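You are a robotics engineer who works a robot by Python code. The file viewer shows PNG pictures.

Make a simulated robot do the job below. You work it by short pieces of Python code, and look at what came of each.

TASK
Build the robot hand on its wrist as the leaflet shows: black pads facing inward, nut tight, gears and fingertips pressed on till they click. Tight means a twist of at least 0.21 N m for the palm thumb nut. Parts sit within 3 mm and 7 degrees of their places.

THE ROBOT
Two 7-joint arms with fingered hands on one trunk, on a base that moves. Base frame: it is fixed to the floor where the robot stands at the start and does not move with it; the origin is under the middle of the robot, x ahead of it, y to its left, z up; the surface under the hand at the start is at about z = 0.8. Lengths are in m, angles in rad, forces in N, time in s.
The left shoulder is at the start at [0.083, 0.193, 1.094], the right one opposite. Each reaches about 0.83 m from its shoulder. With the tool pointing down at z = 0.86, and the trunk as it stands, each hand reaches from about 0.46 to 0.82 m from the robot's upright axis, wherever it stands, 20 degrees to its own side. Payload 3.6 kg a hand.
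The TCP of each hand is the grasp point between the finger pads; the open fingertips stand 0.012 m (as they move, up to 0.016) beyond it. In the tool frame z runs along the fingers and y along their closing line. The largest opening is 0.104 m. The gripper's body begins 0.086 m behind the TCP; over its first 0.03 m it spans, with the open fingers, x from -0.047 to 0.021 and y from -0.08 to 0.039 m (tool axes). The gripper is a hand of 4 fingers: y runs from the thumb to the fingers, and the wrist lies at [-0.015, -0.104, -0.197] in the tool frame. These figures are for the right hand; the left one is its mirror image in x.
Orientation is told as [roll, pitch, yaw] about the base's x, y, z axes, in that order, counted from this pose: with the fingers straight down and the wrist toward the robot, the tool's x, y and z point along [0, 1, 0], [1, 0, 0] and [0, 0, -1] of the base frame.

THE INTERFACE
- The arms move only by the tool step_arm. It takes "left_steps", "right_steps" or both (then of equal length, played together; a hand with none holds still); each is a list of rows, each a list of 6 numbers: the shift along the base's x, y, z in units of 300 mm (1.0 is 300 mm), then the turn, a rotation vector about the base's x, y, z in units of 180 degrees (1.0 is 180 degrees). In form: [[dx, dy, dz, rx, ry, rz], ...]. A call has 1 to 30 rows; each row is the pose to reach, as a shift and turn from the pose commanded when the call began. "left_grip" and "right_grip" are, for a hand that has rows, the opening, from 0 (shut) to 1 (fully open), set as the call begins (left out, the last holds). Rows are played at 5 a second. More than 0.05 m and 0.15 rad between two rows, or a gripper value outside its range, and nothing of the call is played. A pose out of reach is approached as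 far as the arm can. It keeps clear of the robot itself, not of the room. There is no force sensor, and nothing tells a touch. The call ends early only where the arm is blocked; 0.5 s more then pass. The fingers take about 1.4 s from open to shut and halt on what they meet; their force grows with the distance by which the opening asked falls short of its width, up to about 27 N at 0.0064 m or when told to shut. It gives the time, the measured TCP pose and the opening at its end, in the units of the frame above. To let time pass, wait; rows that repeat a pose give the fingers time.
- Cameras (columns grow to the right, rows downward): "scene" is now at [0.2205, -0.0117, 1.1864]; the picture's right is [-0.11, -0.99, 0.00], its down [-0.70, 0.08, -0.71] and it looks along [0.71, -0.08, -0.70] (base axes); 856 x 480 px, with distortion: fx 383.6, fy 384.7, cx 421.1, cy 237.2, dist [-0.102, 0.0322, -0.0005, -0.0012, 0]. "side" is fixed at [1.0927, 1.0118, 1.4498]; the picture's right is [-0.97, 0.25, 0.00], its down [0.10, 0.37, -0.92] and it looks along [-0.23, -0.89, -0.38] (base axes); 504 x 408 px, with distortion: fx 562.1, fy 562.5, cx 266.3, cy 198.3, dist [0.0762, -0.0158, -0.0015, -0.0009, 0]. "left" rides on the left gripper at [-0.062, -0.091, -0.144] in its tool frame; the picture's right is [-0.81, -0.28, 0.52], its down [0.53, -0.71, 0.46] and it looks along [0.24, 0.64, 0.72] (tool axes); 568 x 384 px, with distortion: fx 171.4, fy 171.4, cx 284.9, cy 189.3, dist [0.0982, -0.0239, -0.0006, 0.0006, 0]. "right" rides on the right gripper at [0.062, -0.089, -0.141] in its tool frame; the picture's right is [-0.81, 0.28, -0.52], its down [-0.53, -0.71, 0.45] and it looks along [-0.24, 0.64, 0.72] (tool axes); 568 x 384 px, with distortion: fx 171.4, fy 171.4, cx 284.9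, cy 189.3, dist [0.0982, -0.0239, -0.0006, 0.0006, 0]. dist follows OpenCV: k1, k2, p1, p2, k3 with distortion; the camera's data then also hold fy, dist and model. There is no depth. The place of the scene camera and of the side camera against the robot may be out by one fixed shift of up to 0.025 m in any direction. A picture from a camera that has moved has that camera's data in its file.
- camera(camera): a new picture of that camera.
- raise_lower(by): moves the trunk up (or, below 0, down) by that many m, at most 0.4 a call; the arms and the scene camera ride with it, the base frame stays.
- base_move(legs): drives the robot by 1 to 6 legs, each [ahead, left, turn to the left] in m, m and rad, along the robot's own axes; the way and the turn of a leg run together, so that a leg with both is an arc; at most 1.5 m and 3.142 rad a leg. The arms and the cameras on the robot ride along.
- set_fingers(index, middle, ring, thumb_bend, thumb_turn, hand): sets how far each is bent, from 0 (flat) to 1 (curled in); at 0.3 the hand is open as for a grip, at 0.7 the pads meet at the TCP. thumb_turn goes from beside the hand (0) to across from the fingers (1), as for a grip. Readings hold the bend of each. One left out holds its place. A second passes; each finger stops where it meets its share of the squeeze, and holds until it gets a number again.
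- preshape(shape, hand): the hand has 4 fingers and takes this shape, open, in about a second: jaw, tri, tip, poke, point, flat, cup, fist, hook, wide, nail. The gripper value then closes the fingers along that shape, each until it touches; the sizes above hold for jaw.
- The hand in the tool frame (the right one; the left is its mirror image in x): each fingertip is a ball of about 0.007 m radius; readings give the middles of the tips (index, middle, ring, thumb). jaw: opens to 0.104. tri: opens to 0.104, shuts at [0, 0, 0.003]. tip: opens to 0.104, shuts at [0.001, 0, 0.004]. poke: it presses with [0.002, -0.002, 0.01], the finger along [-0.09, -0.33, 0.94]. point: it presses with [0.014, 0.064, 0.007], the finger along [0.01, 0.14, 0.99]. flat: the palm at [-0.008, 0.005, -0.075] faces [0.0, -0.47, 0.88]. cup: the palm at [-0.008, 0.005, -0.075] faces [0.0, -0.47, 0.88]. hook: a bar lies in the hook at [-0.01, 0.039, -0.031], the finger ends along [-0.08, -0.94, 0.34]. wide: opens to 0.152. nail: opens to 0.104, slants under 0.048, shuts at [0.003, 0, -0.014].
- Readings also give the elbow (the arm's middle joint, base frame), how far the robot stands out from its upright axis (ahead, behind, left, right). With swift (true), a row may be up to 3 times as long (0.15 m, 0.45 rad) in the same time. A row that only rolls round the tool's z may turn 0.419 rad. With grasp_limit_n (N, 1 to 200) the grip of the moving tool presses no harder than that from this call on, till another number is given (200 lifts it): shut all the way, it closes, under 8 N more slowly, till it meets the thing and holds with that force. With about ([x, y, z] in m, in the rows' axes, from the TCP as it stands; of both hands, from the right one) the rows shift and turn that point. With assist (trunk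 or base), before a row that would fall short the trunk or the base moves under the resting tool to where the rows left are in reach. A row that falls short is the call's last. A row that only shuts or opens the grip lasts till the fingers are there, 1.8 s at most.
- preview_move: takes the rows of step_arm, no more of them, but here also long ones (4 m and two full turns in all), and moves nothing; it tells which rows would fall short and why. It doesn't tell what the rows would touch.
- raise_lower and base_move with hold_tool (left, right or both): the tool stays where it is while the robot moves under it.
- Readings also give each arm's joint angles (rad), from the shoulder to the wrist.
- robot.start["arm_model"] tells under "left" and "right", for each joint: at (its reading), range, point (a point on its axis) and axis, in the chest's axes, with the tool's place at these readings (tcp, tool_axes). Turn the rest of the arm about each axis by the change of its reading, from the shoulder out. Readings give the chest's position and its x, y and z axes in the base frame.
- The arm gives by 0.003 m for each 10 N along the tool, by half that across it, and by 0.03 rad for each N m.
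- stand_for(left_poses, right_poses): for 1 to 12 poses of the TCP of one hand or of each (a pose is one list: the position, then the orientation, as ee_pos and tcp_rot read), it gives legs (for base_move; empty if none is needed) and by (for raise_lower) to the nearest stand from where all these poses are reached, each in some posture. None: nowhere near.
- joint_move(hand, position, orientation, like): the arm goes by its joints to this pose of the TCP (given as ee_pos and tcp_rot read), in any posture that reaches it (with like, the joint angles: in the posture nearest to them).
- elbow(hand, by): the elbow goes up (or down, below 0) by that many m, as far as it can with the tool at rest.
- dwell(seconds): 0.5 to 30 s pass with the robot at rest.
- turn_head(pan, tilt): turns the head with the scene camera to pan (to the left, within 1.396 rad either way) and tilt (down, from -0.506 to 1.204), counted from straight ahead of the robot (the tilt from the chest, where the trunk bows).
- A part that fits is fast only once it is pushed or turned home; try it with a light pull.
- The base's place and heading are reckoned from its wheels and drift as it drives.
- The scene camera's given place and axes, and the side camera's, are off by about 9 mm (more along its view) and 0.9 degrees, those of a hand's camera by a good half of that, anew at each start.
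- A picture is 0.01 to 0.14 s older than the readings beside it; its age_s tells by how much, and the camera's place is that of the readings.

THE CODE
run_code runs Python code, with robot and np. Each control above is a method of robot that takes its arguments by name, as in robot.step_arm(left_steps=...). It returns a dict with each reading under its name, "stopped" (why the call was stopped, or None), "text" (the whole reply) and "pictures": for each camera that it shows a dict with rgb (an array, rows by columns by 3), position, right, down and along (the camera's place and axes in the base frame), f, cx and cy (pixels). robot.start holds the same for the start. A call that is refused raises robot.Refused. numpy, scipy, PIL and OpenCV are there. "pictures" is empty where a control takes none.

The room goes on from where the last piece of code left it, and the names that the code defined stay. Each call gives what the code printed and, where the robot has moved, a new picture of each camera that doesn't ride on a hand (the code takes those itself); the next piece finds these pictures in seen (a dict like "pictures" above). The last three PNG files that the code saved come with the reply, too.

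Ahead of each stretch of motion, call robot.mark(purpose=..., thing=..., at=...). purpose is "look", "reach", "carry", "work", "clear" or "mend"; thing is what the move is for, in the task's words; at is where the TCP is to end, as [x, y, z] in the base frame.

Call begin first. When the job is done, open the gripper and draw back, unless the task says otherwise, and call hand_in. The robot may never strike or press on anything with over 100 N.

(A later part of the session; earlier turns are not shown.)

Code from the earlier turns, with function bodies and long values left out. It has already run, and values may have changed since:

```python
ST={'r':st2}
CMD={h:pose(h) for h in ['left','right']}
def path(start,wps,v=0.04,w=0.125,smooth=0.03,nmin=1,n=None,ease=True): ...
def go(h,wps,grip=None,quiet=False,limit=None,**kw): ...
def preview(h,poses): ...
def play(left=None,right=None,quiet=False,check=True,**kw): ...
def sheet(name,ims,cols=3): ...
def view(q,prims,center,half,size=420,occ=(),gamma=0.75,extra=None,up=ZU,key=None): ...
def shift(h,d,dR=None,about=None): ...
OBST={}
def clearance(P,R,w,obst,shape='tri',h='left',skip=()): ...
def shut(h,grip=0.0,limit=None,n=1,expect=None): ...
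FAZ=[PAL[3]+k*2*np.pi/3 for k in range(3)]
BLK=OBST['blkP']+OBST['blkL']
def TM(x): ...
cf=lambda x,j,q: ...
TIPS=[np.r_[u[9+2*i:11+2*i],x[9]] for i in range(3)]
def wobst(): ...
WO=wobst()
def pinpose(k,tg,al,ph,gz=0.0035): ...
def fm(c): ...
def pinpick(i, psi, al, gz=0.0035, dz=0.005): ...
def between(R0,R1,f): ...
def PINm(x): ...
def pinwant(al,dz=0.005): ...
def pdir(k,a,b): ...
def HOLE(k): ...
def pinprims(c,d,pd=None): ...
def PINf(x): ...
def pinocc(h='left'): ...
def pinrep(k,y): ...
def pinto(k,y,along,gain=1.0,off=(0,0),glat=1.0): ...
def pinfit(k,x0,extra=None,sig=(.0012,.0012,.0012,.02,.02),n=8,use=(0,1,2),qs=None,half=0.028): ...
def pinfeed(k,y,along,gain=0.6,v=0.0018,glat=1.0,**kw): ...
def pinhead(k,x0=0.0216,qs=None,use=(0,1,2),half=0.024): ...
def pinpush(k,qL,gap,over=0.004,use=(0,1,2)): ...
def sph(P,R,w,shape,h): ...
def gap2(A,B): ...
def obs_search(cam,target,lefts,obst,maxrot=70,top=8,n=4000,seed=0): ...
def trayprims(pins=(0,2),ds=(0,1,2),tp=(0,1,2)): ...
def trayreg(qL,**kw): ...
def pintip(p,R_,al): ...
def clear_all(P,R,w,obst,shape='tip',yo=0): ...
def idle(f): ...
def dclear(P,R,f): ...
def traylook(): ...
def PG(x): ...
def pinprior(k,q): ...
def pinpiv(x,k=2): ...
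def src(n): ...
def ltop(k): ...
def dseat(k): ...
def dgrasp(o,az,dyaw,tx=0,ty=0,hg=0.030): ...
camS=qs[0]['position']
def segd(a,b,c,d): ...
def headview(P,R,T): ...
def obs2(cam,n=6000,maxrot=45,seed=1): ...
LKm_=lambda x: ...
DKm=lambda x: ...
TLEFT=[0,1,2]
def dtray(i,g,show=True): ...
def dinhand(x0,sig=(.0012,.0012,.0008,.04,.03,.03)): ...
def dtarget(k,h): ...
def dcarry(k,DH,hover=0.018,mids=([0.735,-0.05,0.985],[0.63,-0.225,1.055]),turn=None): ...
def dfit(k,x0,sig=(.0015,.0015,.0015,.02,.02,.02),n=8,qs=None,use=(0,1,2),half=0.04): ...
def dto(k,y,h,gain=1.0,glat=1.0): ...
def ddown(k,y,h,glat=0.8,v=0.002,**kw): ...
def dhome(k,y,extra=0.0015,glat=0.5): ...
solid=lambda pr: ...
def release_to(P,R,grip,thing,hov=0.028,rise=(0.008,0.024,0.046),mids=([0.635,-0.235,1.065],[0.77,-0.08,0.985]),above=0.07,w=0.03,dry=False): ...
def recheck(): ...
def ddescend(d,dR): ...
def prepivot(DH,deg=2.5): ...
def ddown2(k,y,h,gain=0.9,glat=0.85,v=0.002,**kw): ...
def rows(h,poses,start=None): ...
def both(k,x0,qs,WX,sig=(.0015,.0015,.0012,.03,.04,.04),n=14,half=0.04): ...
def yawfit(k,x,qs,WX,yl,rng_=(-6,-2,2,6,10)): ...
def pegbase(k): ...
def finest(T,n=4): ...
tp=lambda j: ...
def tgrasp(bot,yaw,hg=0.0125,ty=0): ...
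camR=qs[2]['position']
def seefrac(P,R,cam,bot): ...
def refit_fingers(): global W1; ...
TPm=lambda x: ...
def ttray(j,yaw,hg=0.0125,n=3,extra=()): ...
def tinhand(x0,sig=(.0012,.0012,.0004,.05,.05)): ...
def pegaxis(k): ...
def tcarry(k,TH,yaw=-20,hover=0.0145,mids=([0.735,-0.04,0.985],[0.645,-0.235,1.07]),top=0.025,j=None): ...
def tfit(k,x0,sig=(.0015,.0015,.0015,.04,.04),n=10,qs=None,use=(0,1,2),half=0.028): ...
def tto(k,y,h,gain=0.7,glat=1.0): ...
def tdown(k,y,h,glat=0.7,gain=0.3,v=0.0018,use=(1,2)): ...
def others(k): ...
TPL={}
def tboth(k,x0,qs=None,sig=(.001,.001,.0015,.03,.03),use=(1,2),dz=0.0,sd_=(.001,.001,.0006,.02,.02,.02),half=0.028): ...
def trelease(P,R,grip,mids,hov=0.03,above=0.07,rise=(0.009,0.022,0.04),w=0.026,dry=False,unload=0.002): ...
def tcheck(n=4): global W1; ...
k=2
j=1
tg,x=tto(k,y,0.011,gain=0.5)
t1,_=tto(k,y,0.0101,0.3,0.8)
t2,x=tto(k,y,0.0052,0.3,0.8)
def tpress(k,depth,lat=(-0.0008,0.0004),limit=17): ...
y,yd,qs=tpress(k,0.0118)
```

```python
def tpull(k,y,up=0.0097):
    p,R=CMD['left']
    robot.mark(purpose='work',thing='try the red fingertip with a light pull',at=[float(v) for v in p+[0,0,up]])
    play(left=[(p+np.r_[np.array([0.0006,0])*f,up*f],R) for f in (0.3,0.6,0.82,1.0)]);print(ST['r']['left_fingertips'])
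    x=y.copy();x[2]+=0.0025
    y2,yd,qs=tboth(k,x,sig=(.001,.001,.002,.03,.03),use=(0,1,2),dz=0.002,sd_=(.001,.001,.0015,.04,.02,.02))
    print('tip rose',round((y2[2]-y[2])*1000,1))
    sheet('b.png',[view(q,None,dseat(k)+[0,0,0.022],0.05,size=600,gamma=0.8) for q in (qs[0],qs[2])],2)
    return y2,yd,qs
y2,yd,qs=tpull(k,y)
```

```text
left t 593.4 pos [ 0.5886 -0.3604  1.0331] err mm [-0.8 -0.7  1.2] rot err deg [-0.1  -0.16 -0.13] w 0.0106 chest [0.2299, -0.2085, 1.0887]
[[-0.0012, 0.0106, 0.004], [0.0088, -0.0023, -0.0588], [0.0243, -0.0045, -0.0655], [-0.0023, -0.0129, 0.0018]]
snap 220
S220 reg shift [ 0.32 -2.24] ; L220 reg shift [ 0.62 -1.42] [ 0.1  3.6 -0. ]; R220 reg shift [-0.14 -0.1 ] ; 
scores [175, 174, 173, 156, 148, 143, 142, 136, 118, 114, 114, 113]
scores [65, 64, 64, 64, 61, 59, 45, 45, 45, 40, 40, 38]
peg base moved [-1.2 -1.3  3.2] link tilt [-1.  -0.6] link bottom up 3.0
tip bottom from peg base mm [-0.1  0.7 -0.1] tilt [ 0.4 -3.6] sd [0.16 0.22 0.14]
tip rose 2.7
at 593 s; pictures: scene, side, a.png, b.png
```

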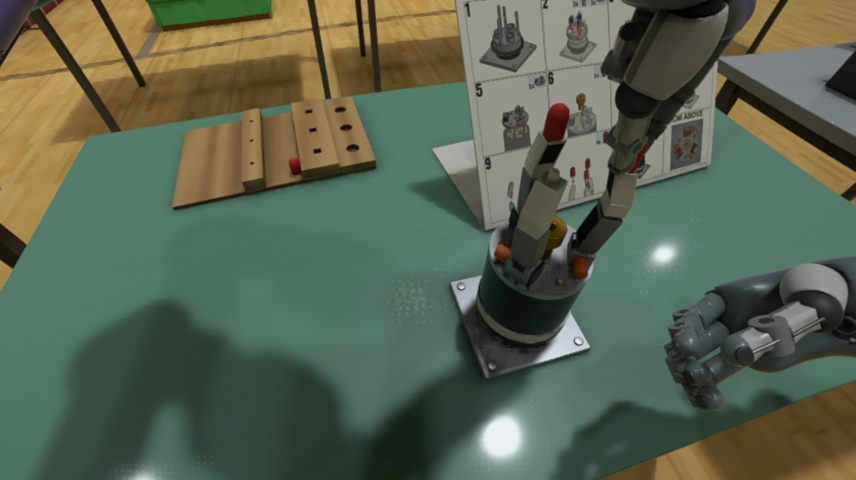

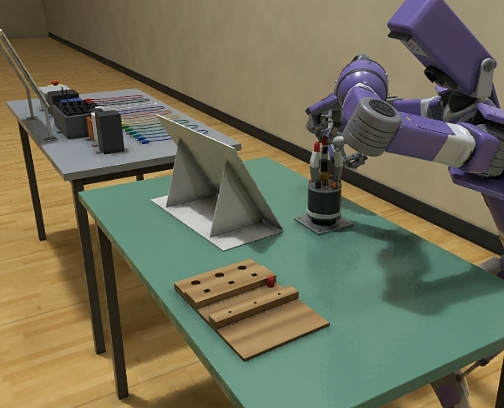

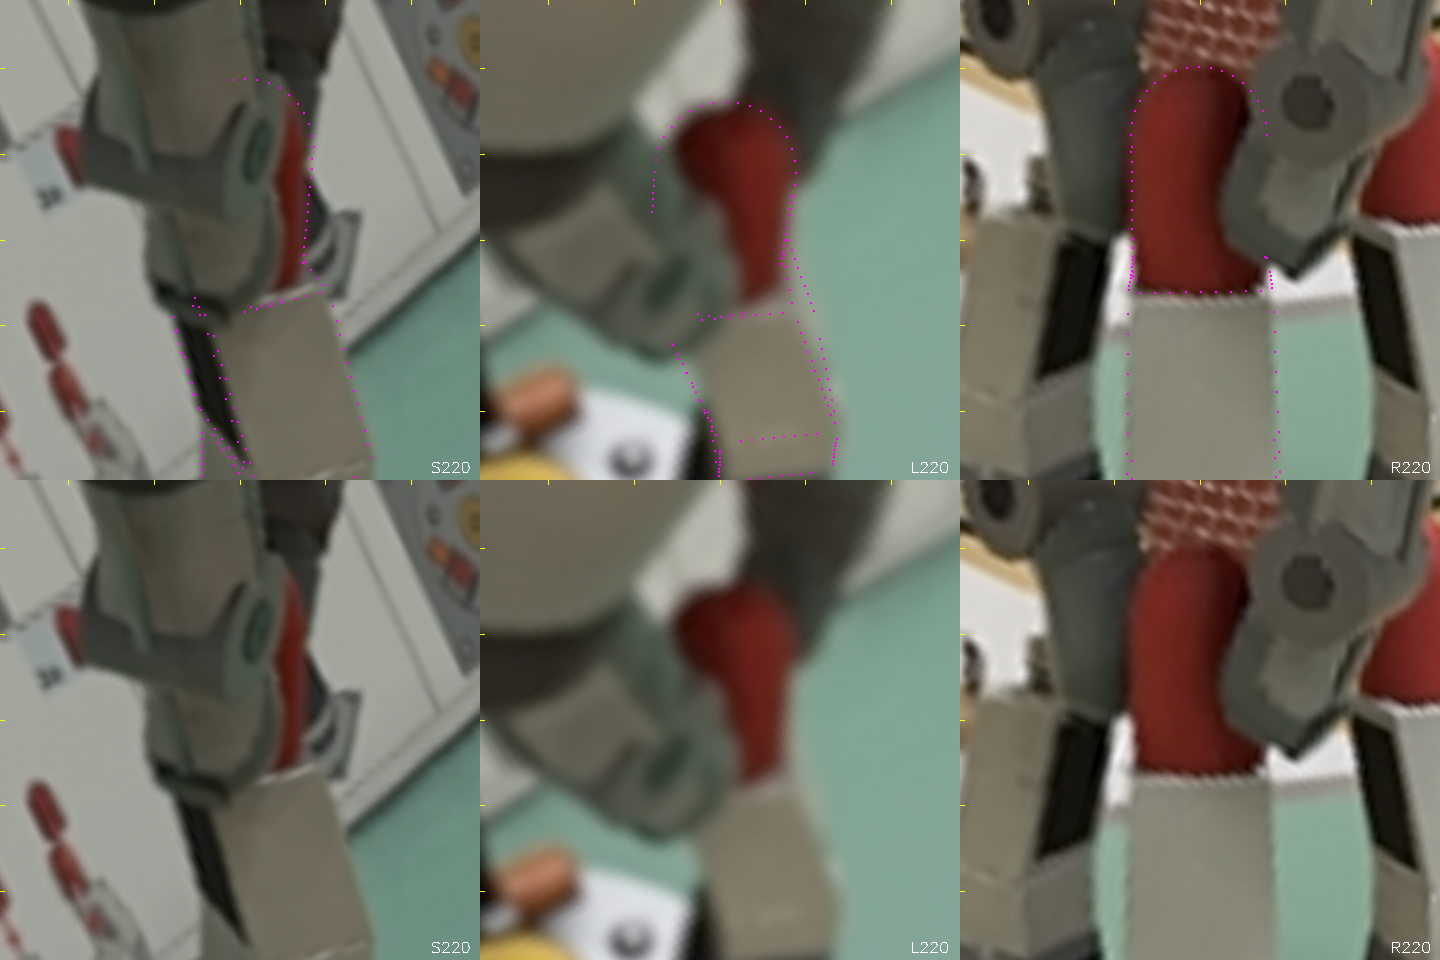

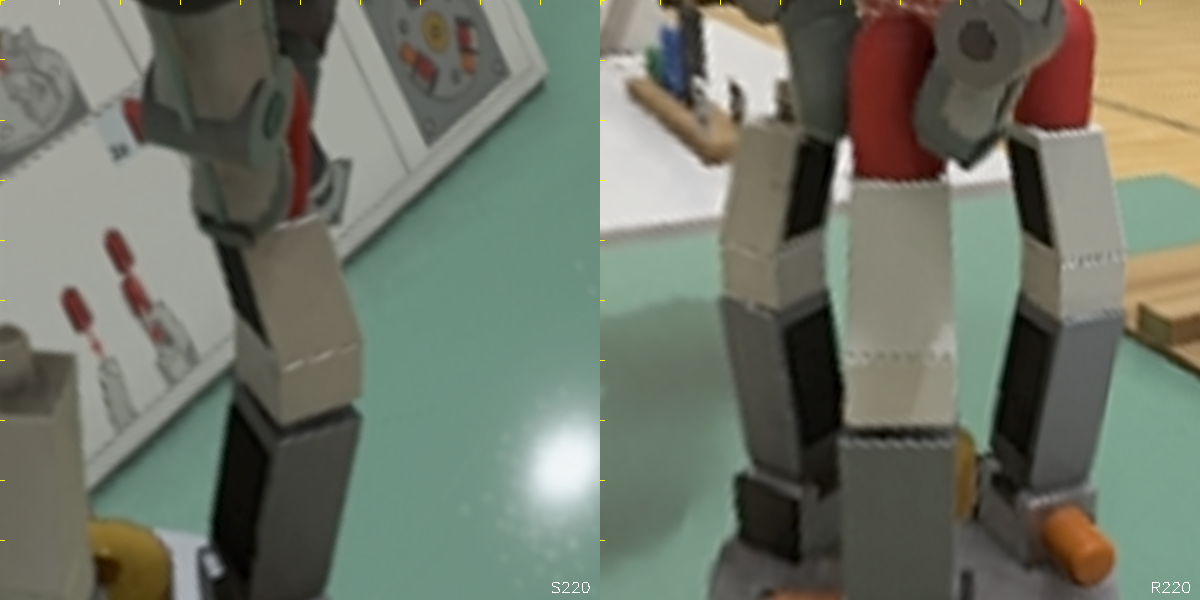

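```python
def treseat(k,y,down=0.0042,lat=(0.0004,0.0004)):
    p,R=CMD['left']
    robot.mark(purpose='work',thing='seat the white link with its fingertip again',at=[float(v) for v in p-[0,0,down]])
    play(left=[(p+np.r_[np.array(lat)*f,-down*f],R) for f in (0.5,1.0)],left_grip=0.0,grasp_limit_n=8);print(ST['r']['left_fingertips'])
    y,yd,qs=tboth(k,y,sig=(.001,.001,.001,.03,.03),use=(0,1,2),sd_=(.001,.001,.0005,.05,.02,.02))
    print('link turn',np.degrees(yd[3]-FAZ[k]))
    sheet('b.png',[view(q,None,dseat(k)+[0,0,0.022],0.05,size=600,gamma=0.8) for q in (qs[0],qs[2])],2)
    return y,yd,qs
y,yd,qs=treseat(k,y,0.0045)
```

```text
left t 594.3 pos [ 0.59   -0.3608  1.0298] err mm [ 0.2 -1.5  2.4] rot err deg [-0.18 -0.23 -0.13] w 0.0109 chest [0.2297, -0.2084, 1.0888]
[[-0.0012, 0.0106, 0.004], [0.0088, -0.0023, -0.0588], [0.0243, -0.0045, -0.0655], [-0.001, -0.0132, 0.0029]]
snap 221
S221 reg shift [ 0.41 -2.18] ; L221 reg shift [ 0.37 -0.48] [0.  2.4 1.4]; R221 reg shift [-0.16 -0.14] ; 
scores [184, 183, 183, 183, 181, 181, 181, 181, 149, 149, 147, 136]
scores [59, 59, 59, 59, 58, 58, 57, 57, 56, 56, 55, 52]
peg base moved [-0.4  0.3  1.1] link tilt [-0.3  0.7] link bottom up 1.1
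tip bottom from peg base mm [ 0.2  0.6 -0.5] tilt [-0.4 -6.6] sd [0.2  0.23 0.12]
link turn 2.598604216170768
at 594 s; pictures: scene, side, a.png, b.png
```

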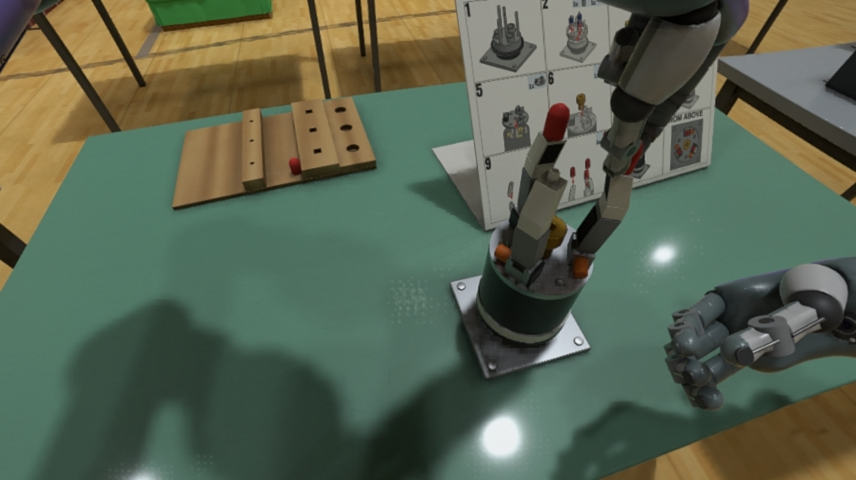

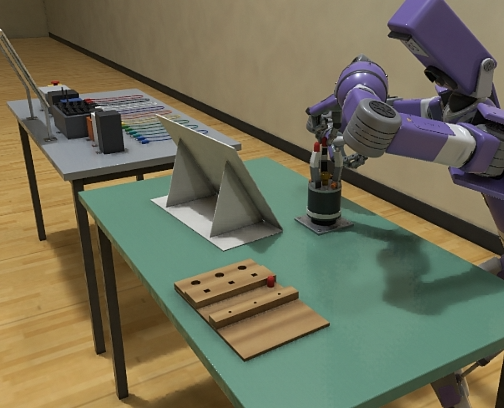

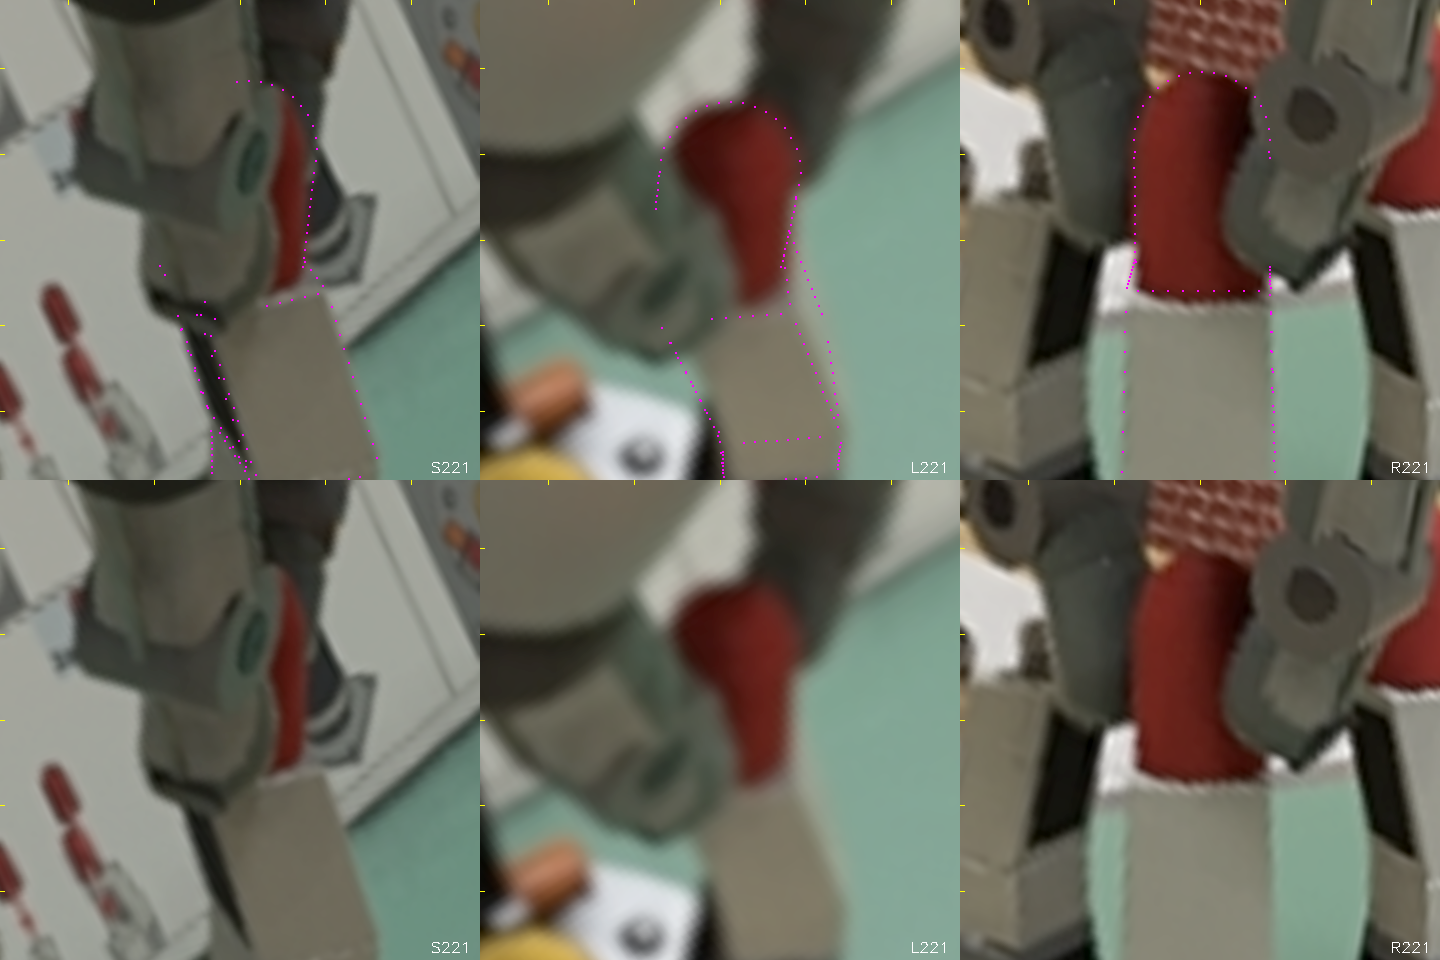

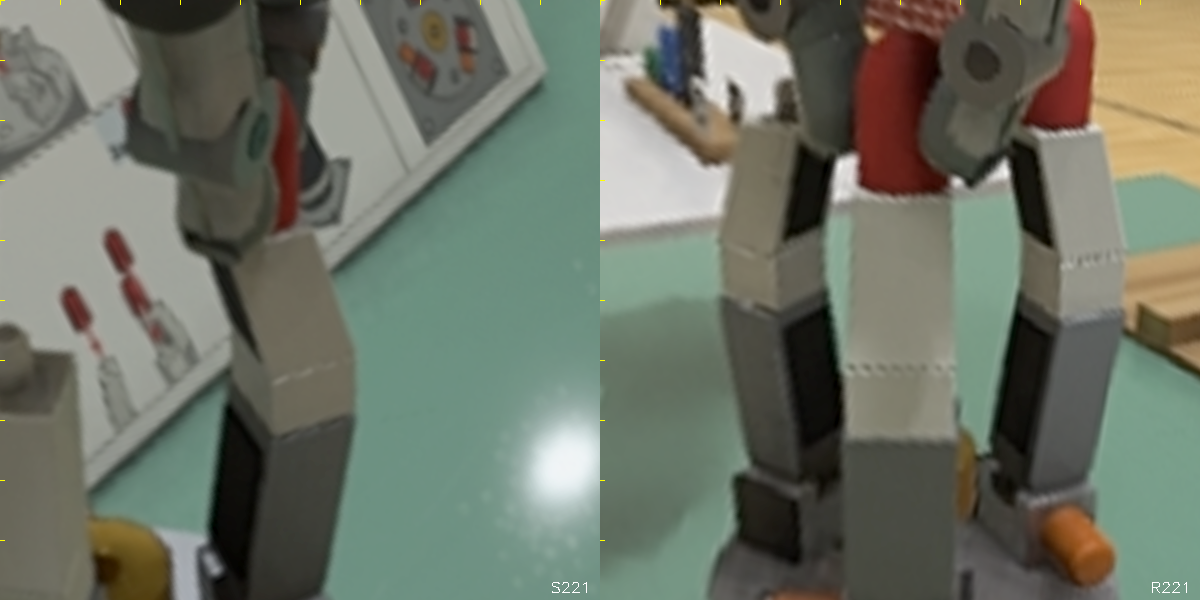

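```python
TPL[k]=np.r_[pegbase(k)+[0,0,0.0006],0,0];WO['tC']=TPm(TPL[k]);TLEFT.remove(j);OBST.pop('tip%d'%(j+1))
j=0;Pg,Rg=tgrasp(TIPS[j],21)
mids=([0.64,-0.27,1.088],[0.765,-0.11,0.985])
p0,R0=CMD['left'];up=[(p0+[0,0,z],R0) for z in (0.009,0.022,0.04)]
test=up+path(up[-1],[(np.array(mids[0]),between(R0,Rg,0.25)),(np.array(mids[1]),between(R0,Rg,0.7)),(Pg+[0,0,0.07],Rg),(Pg+[0,0,0.03],Rg)],smooth=0.035,w=0.135)
t=preview('left',test)['text'];print(t[:200]);assert t.startswith('every')
print(fm(min(clearance(P_,R_,0.026,{**WO,**OBST},'tip') for P_,R_ in test[2:])))
assert min(clearance(P_,R_,0.026,{**WO,**OBST},'tip')[0] for P_,R_ in test[2:])>0.012
trelease(Pg,Rg,0.235,mids,unload=0.0015)
d,y,q0=ttray(0,21,extra=BLK[1:])
qS,qR=tcheck()
```

```text
every row is in reach
left fingertips at the last pose, as now bent (base frame): [[0.835, -0.025, 0.849], [0.819, -0.02, 0.912], [0.812, -0.006, 0.919], [0.812, -0.034, 0.85]]
17.3blL0
14 [' 3.5tCC3', ' 7.2tCC3', '20.5tCC3'] 17.3blL0 [0.44, 0.34, 0.34, 0.45, 0.59]
left t 600.0 pos [ 0.8251 -0.0282  0.854 ] err mm [-0.5 -0.1  0.6] rot err deg [-0.24  0.15 -0.43] w 0.0241 chest [0.2293, -0.2084, 1.0914]
snap 222
scores [24, 23, 23, 23, 23, 23]
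tip [ 0.8263 -0.0287  0.8069] [ 1.2  0.1 -0.6] goal in tool mm [ 0.4  1.5 29.2] by map+readings [-0.1  0.5 30.6] [-0.0007, 0.0198, 0.003] [0.0007, -0.02, 0.003]
snap 223
S223 reg shift [-0.05 -1.51] ; R223 reg shift [-0.09  0.21] ; 
scores [153, 153, 153, 152, 152, 152, 152, 138]
A white from nominal [-0.5  0.8  0.1] rot [-0.3  1.1 -2.2] peg [ 0.6242 -0.3194  1.016 ]
scores [99, 99, 99, 99, 98, 98, 98, 98]
   tip from peg base [-0.5  0.1  0.2] tilt [0.6 1.2]
scores [271, 271, 271, 271, 271, 270, 270, 270]
B white from nominal [-0.5  0.1  0.3] rot [ 0.7  0.6 -0.1] peg [ 0.5721 -0.308   1.0161]
scores [162, 157, 156, 155, 155, 155, 150, 147]
C white from nominal [-1.2 -0.2  1.9] rot [ 0.9 -0.7  1.8] peg [ 0.5865 -0.3581  1.0176]
scores [89, 87, 81, 73, 69, 69, 66, 66]
   tip from peg base [ 0.  -0.2 -0.1] tilt [-0.6  0.9]
at 600 s; pictures: scene, side, a.png, b.png
```

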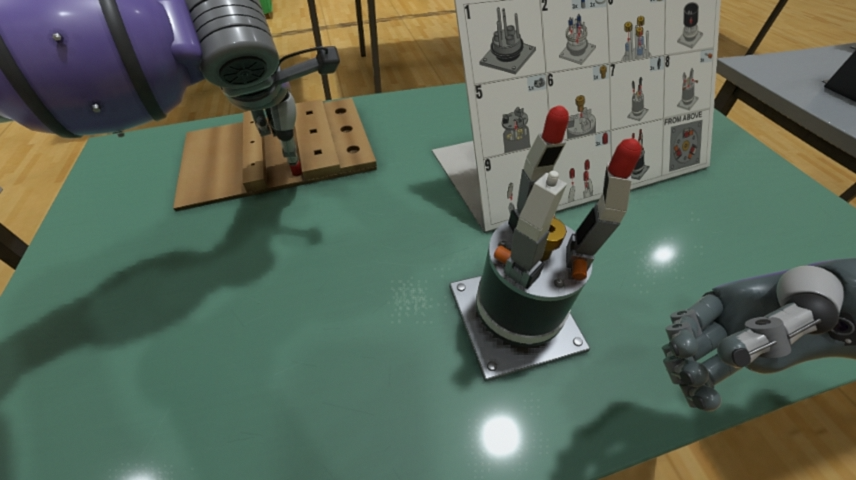

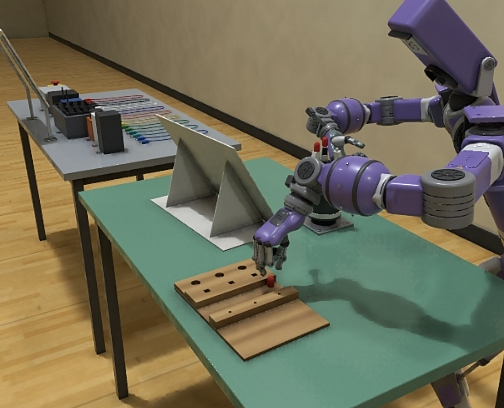

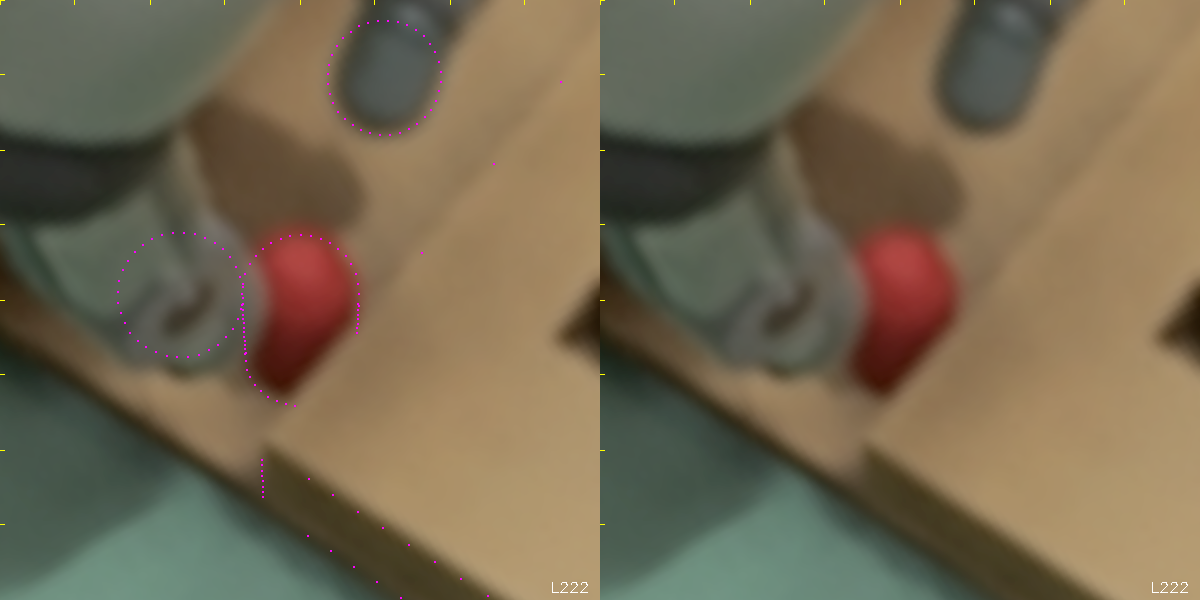

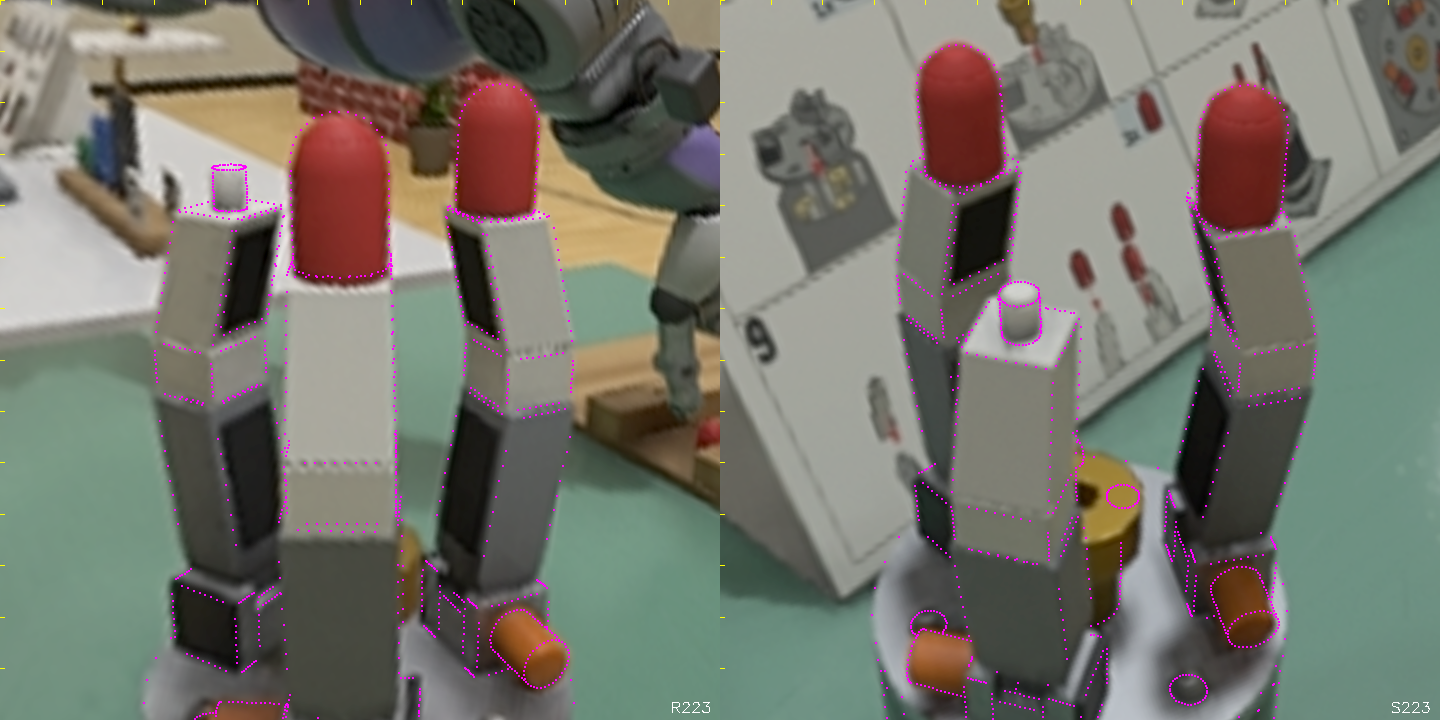

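```python
R=CMD['left'][1];d=R@[0.0007,0.001,0.0297]
print(fm(clearance(*shift('left',d),0.025,OBST,'tip',skip=('table','tip1'))))
go('left',[shift('left',[d[0]*0.9,d[1]*0.9,d[2]*0.3]),shift('left',d)],v=0.008)
d,y,q0=ttray(0,21,extra=BLK[1:])
```

```text
2.8blL0
left t 601.2 pos [ 0.8242 -0.0286  0.8243] err mm [-2.1 -1.5  0.6] rot err deg [-0.24  0.15 -0.32] w 0.0241 chest [0.2304, -0.2081, 1.0905]
snap 224
scores [30, 29, 29, 29, 29, 28]
tip [ 0.8266 -0.0276  0.8076] [1.5 1.3 0.2] goal in tool mm [0.7 1.4 0.7] by map+readings [-0.1  1.4  0.9] [-0.0007, 0.0198, 0.003] [0.0007, -0.02, 0.003]
at 601 s; pictures: scene, side, a.png
```

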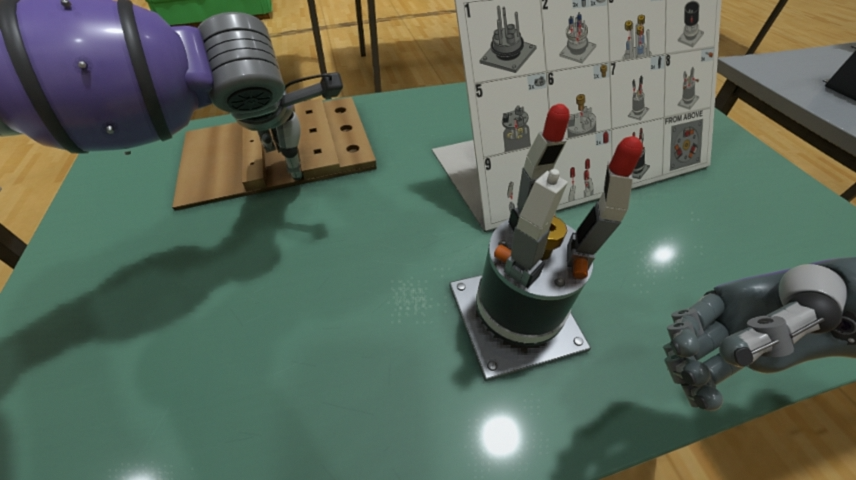

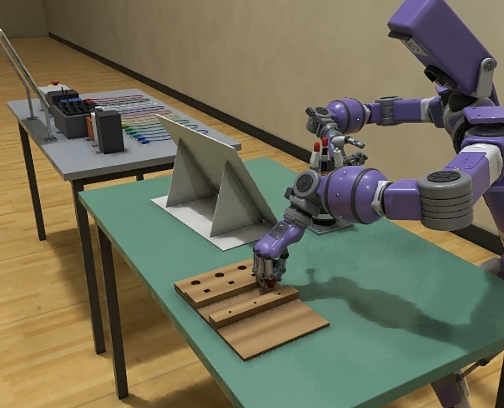

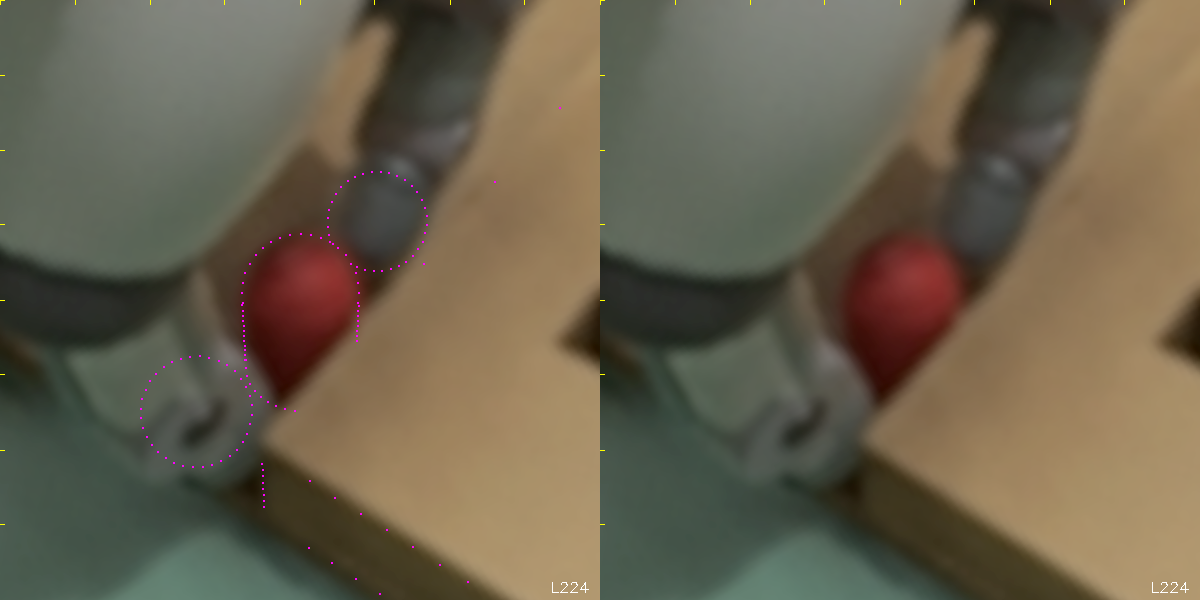

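```python
shut('left',0.0,8,expect=0.016)
y,TH=tinhand(y)
k=1;j=0
for yw in (-48,-60,-110):
    ps=tcarry(k,TH,yaw=yw,j=j,mids=([0.745,-0.10,0.99],[0.605,-0.25,1.072]),top=0.024)
    P,R=ps[-1];ex=[(P-[0,0,0.025],R),(P+[0,0,0.03],R)]
    print(yw,preview('left',ps+ex)['text'][:120],seefrac(P,R,camR,P+R@TH[0]),seefrac(P,R,camS,P+R@TH[0]),fm(clearance(P-[0,0,0.018],R,0.026,WO,'tip',skip=('dB',))))
```

```text
left t 602.3 pos [ 0.8242 -0.0288  0.8247] err mm [-2.1 -1.7  1. ] rot err deg [-0.24  0.15 -0.43] w 0.0132 chest [0.2304, -0.2082, 1.0905]
[[-0.0003, 0.0096, 0.0051], [0.0079, -0.0035, -0.0491], [0.0253, -0.0067, -0.0584], [-0.0001, -0.0159, 0.0037]]
snap 225
scores [28, 24, 23, 22, 22, 22]
tip [ 0.826  -0.0263  0.8079] [-2.7 -3.9] bottom in tool [ 1.8  0.6 16.9] grip point [ 1.2 -0.3  4.4]
17 hand 14.6dBB0 part [78.7 57.8 36.8 19.7] margin [0.65, 0.59, 0.44, 0.31, 0.28, 0.33, 0.29]
-48 every row is in reach
left fingertips at the last pose, as now bent (base frame): [[0.576, -0.317, 1.073], [0.577, -0.30 [5, 1] [0, 5] 11.7tCC0
17 hand 14.5dBB0 part [72.9 54.1 34.8 19.6] margin [0.65, 0.59, 0.44, 0.31, 0.29, 0.35, 0.32]
-60 every row is in reach
left fingertips at the last pose, as now bent (base frame): [[0.574, -0.318, 1.073], [0.578, -0.30 [5, 1] [0, 5]  9.2tCC0
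22 hand 14.5dBB0 part [52.9 40.6 28.4 18.7] margin [0.65, 0.6, 0.5, 0.43, 0.4, 0.44, 0.54, 0.59, 0.59]
-110 every row is in reach
left fingertips at the last pose, as now bent (base frame): [[0.565, -0.316, 1.073], [0.579, -0.30 [2, 5] [3, 3] 21.6dCC0
at 602 s; pictures: scene, side, a.png
```

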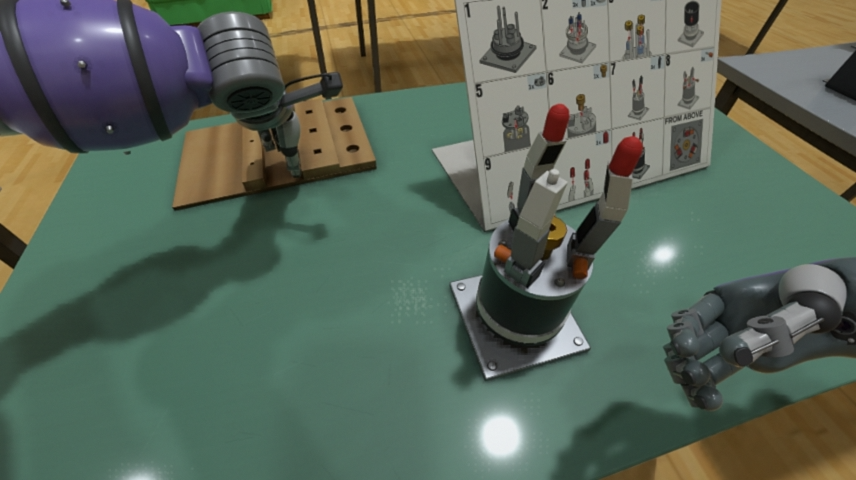

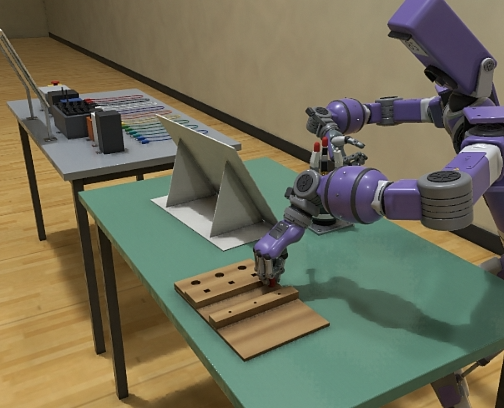

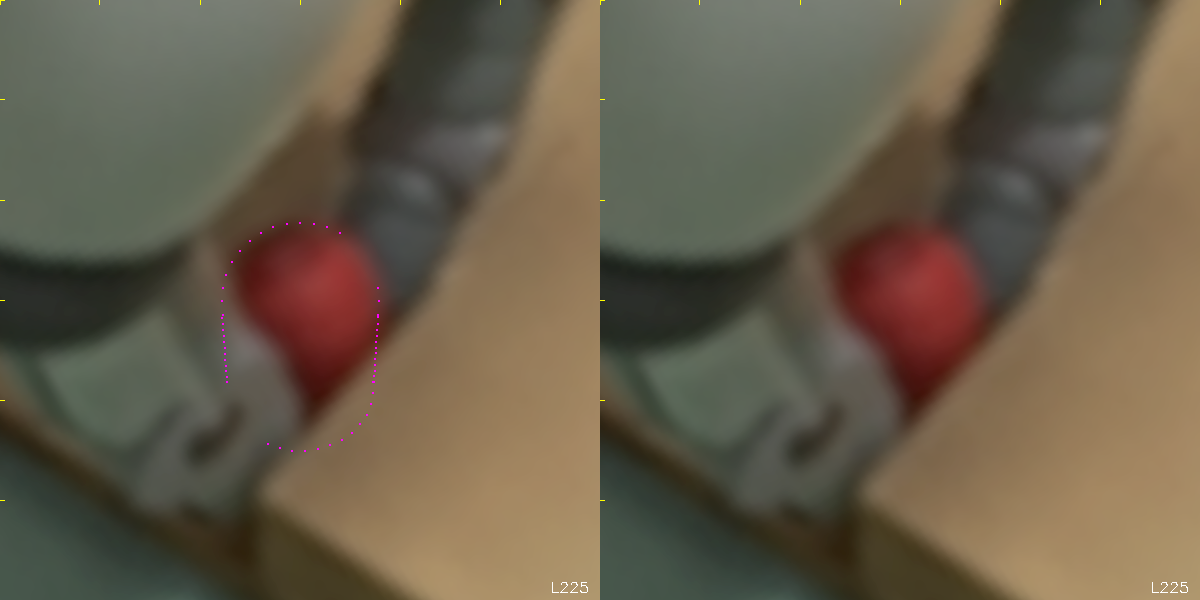

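```python
TH=(np.array([0.0,-0.0015,0.0165]),np.array([0,0,-1.0]))
for yw in (-42,-48):
    ps=tcarry(k,TH,yaw=yw,j=j,mids=([0.745,-0.10,0.99],[0.605,-0.25,1.072]),top=0.024,hover=0.015)
    P,R=ps[-1];t=preview('left',ps+[(P-[0,0,0.025],R),(P+[0,0,0.035],R)])['text'];print(yw,t[:80])
    if t.startswith('every'): break
play(left=ps);print(ST['r']['left_fingertips'])
y,qs=tfit(k,np.r_[pegbase(k)+[0,0,0.016],0,0],sig=(.002,.002,.002,.06,.06),n=18)
```

```text
17 hand 15.3dBB3 part [80.2 59.4 37.8 20.2] margin [0.65, 0.59, 0.43, 0.29, 0.24, 0.29, 0.25]
-42 every row is in reach
left fingertips at the last pose, as now bent (base frame)
left t 606.2 pos [ 0.5727 -0.3106  1.0464] err mm [-0.5 -2.  -1.2] rot err deg [-0.07 -0.04  0.12] w 0.0128 chest [0.2297, -0.2085, 1.094]
[[-0.0003, 0.0096, 0.0051], [0.0084, -0.0015, -0.0595], [0.0247, -0.0044, -0.0663], [-0.0011, -0.0155, 0.0016]]
snap 226
S226 reg shift [-0.05 -1.  ] ; L226 reg shift [-0.47 -0.75] [-0.5  2.8  0.2]; R226 reg shift [-0.02  0.43] ; 
scores [89, 88, 88, 87, 87, 87, 87, 87, 87, 65, 62, 61, 59, 56, 53, 51, 46, 32]
bottom from peg base mm [-2.1 -0.8 16.4] tilt [-0.4 -1.6] sd [0.19 0.21 0.1 ] [0.9 0.9]
at 606 s; pictures: scene, side, a.png
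```

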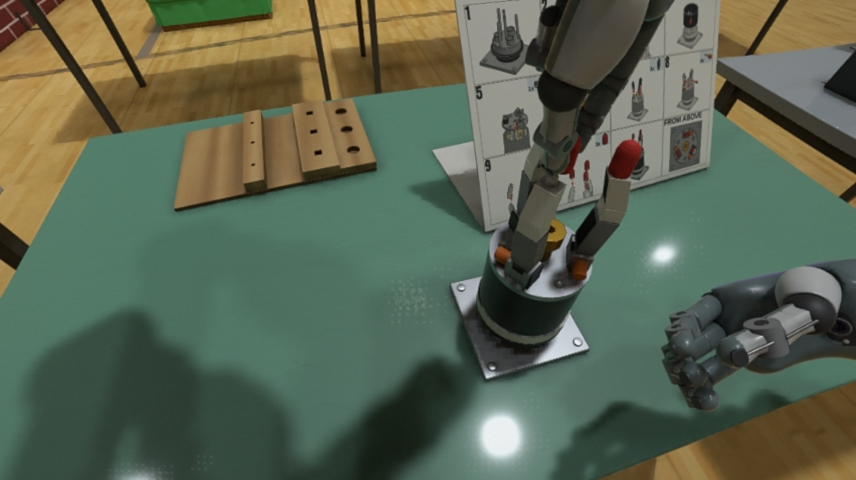

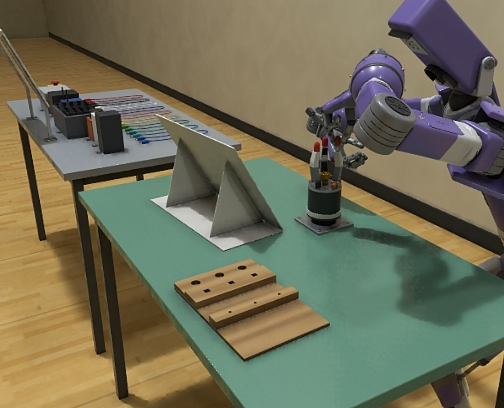

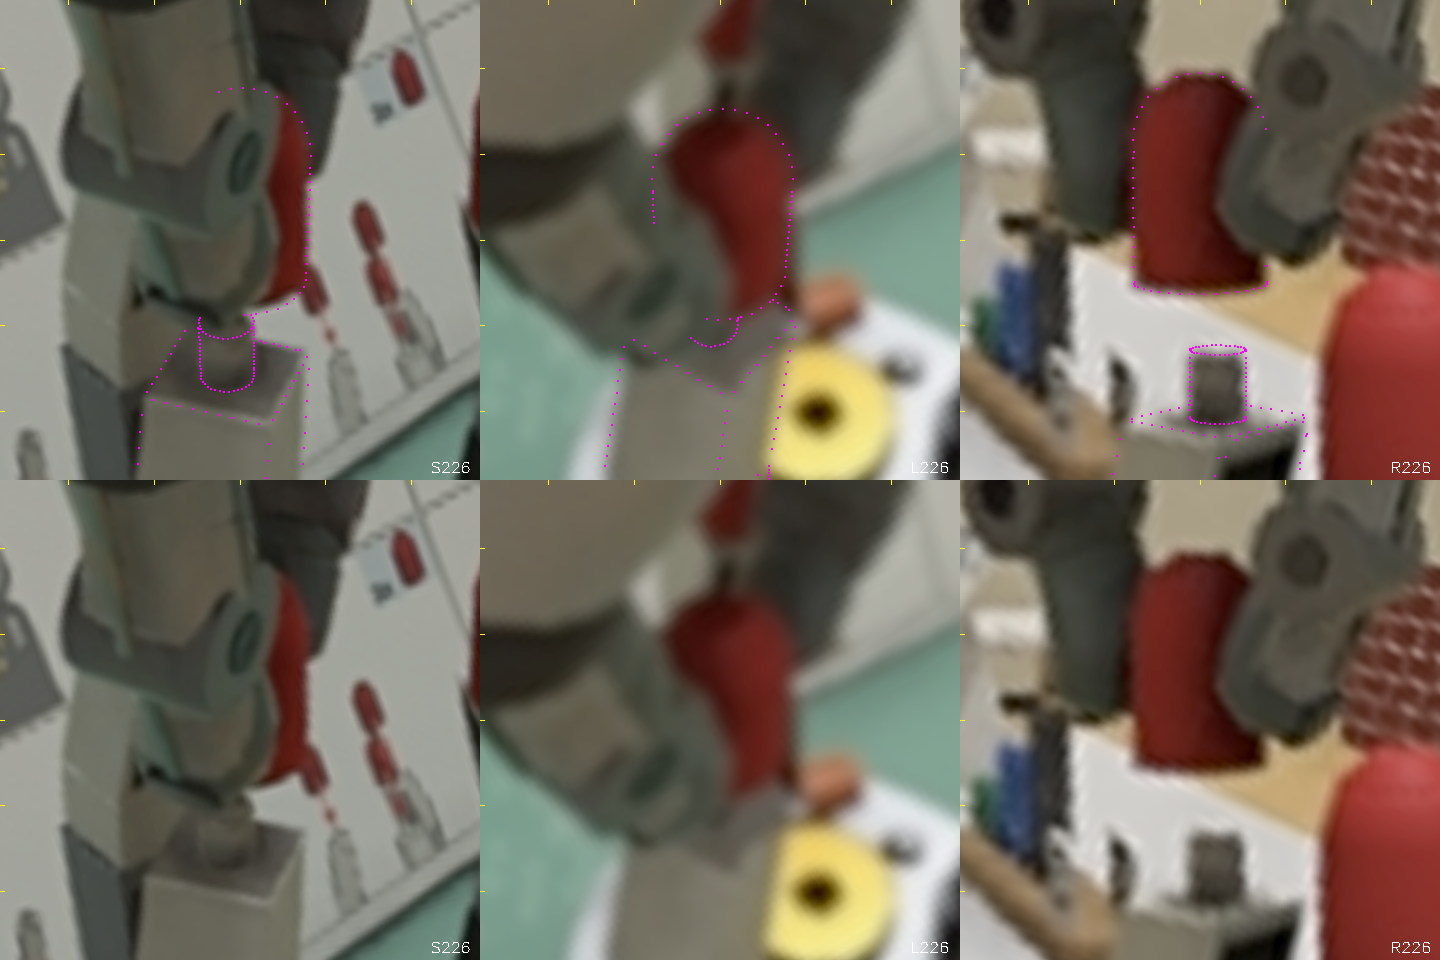

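```python
tg,x=tto(k,y,0.0108,gain=0.4,glat=0.85)
go('left',[(tg[0]+[0,0,0.003],tg[1]),tg],v=0.003,w=0.02,smooth=0.001)
y,qs=tfit(k,x,sig=(.001,.001,.001,.02,.02),n=12)
```

```text
left t 607.2 pos [ 0.5745 -0.308   1.0426] err mm [-0.6 -0.4  0.6] rot err deg [ 0.02 -0.21  0.06] w 0.0128 chest [0.2297, -0.2086, 1.094]
snap 227
S227 reg shift [-0.05 -0.95] ; L227 reg shift [-0.05 -0.27] [0.  1.9 1.3]; R227 reg shift [-0.04  0.43] ; 
scores [101, 101, 101, 100, 100, 99, 99, 75, 70, 68, 68, 55]
bottom from peg base mm [ 0.2  0.7 11.5] tilt [-0.6 -1.1] sd [0.16 0.14 0.1 ] [0.7 0.6]
at 607 s; pictures: scene, side, a.png
```

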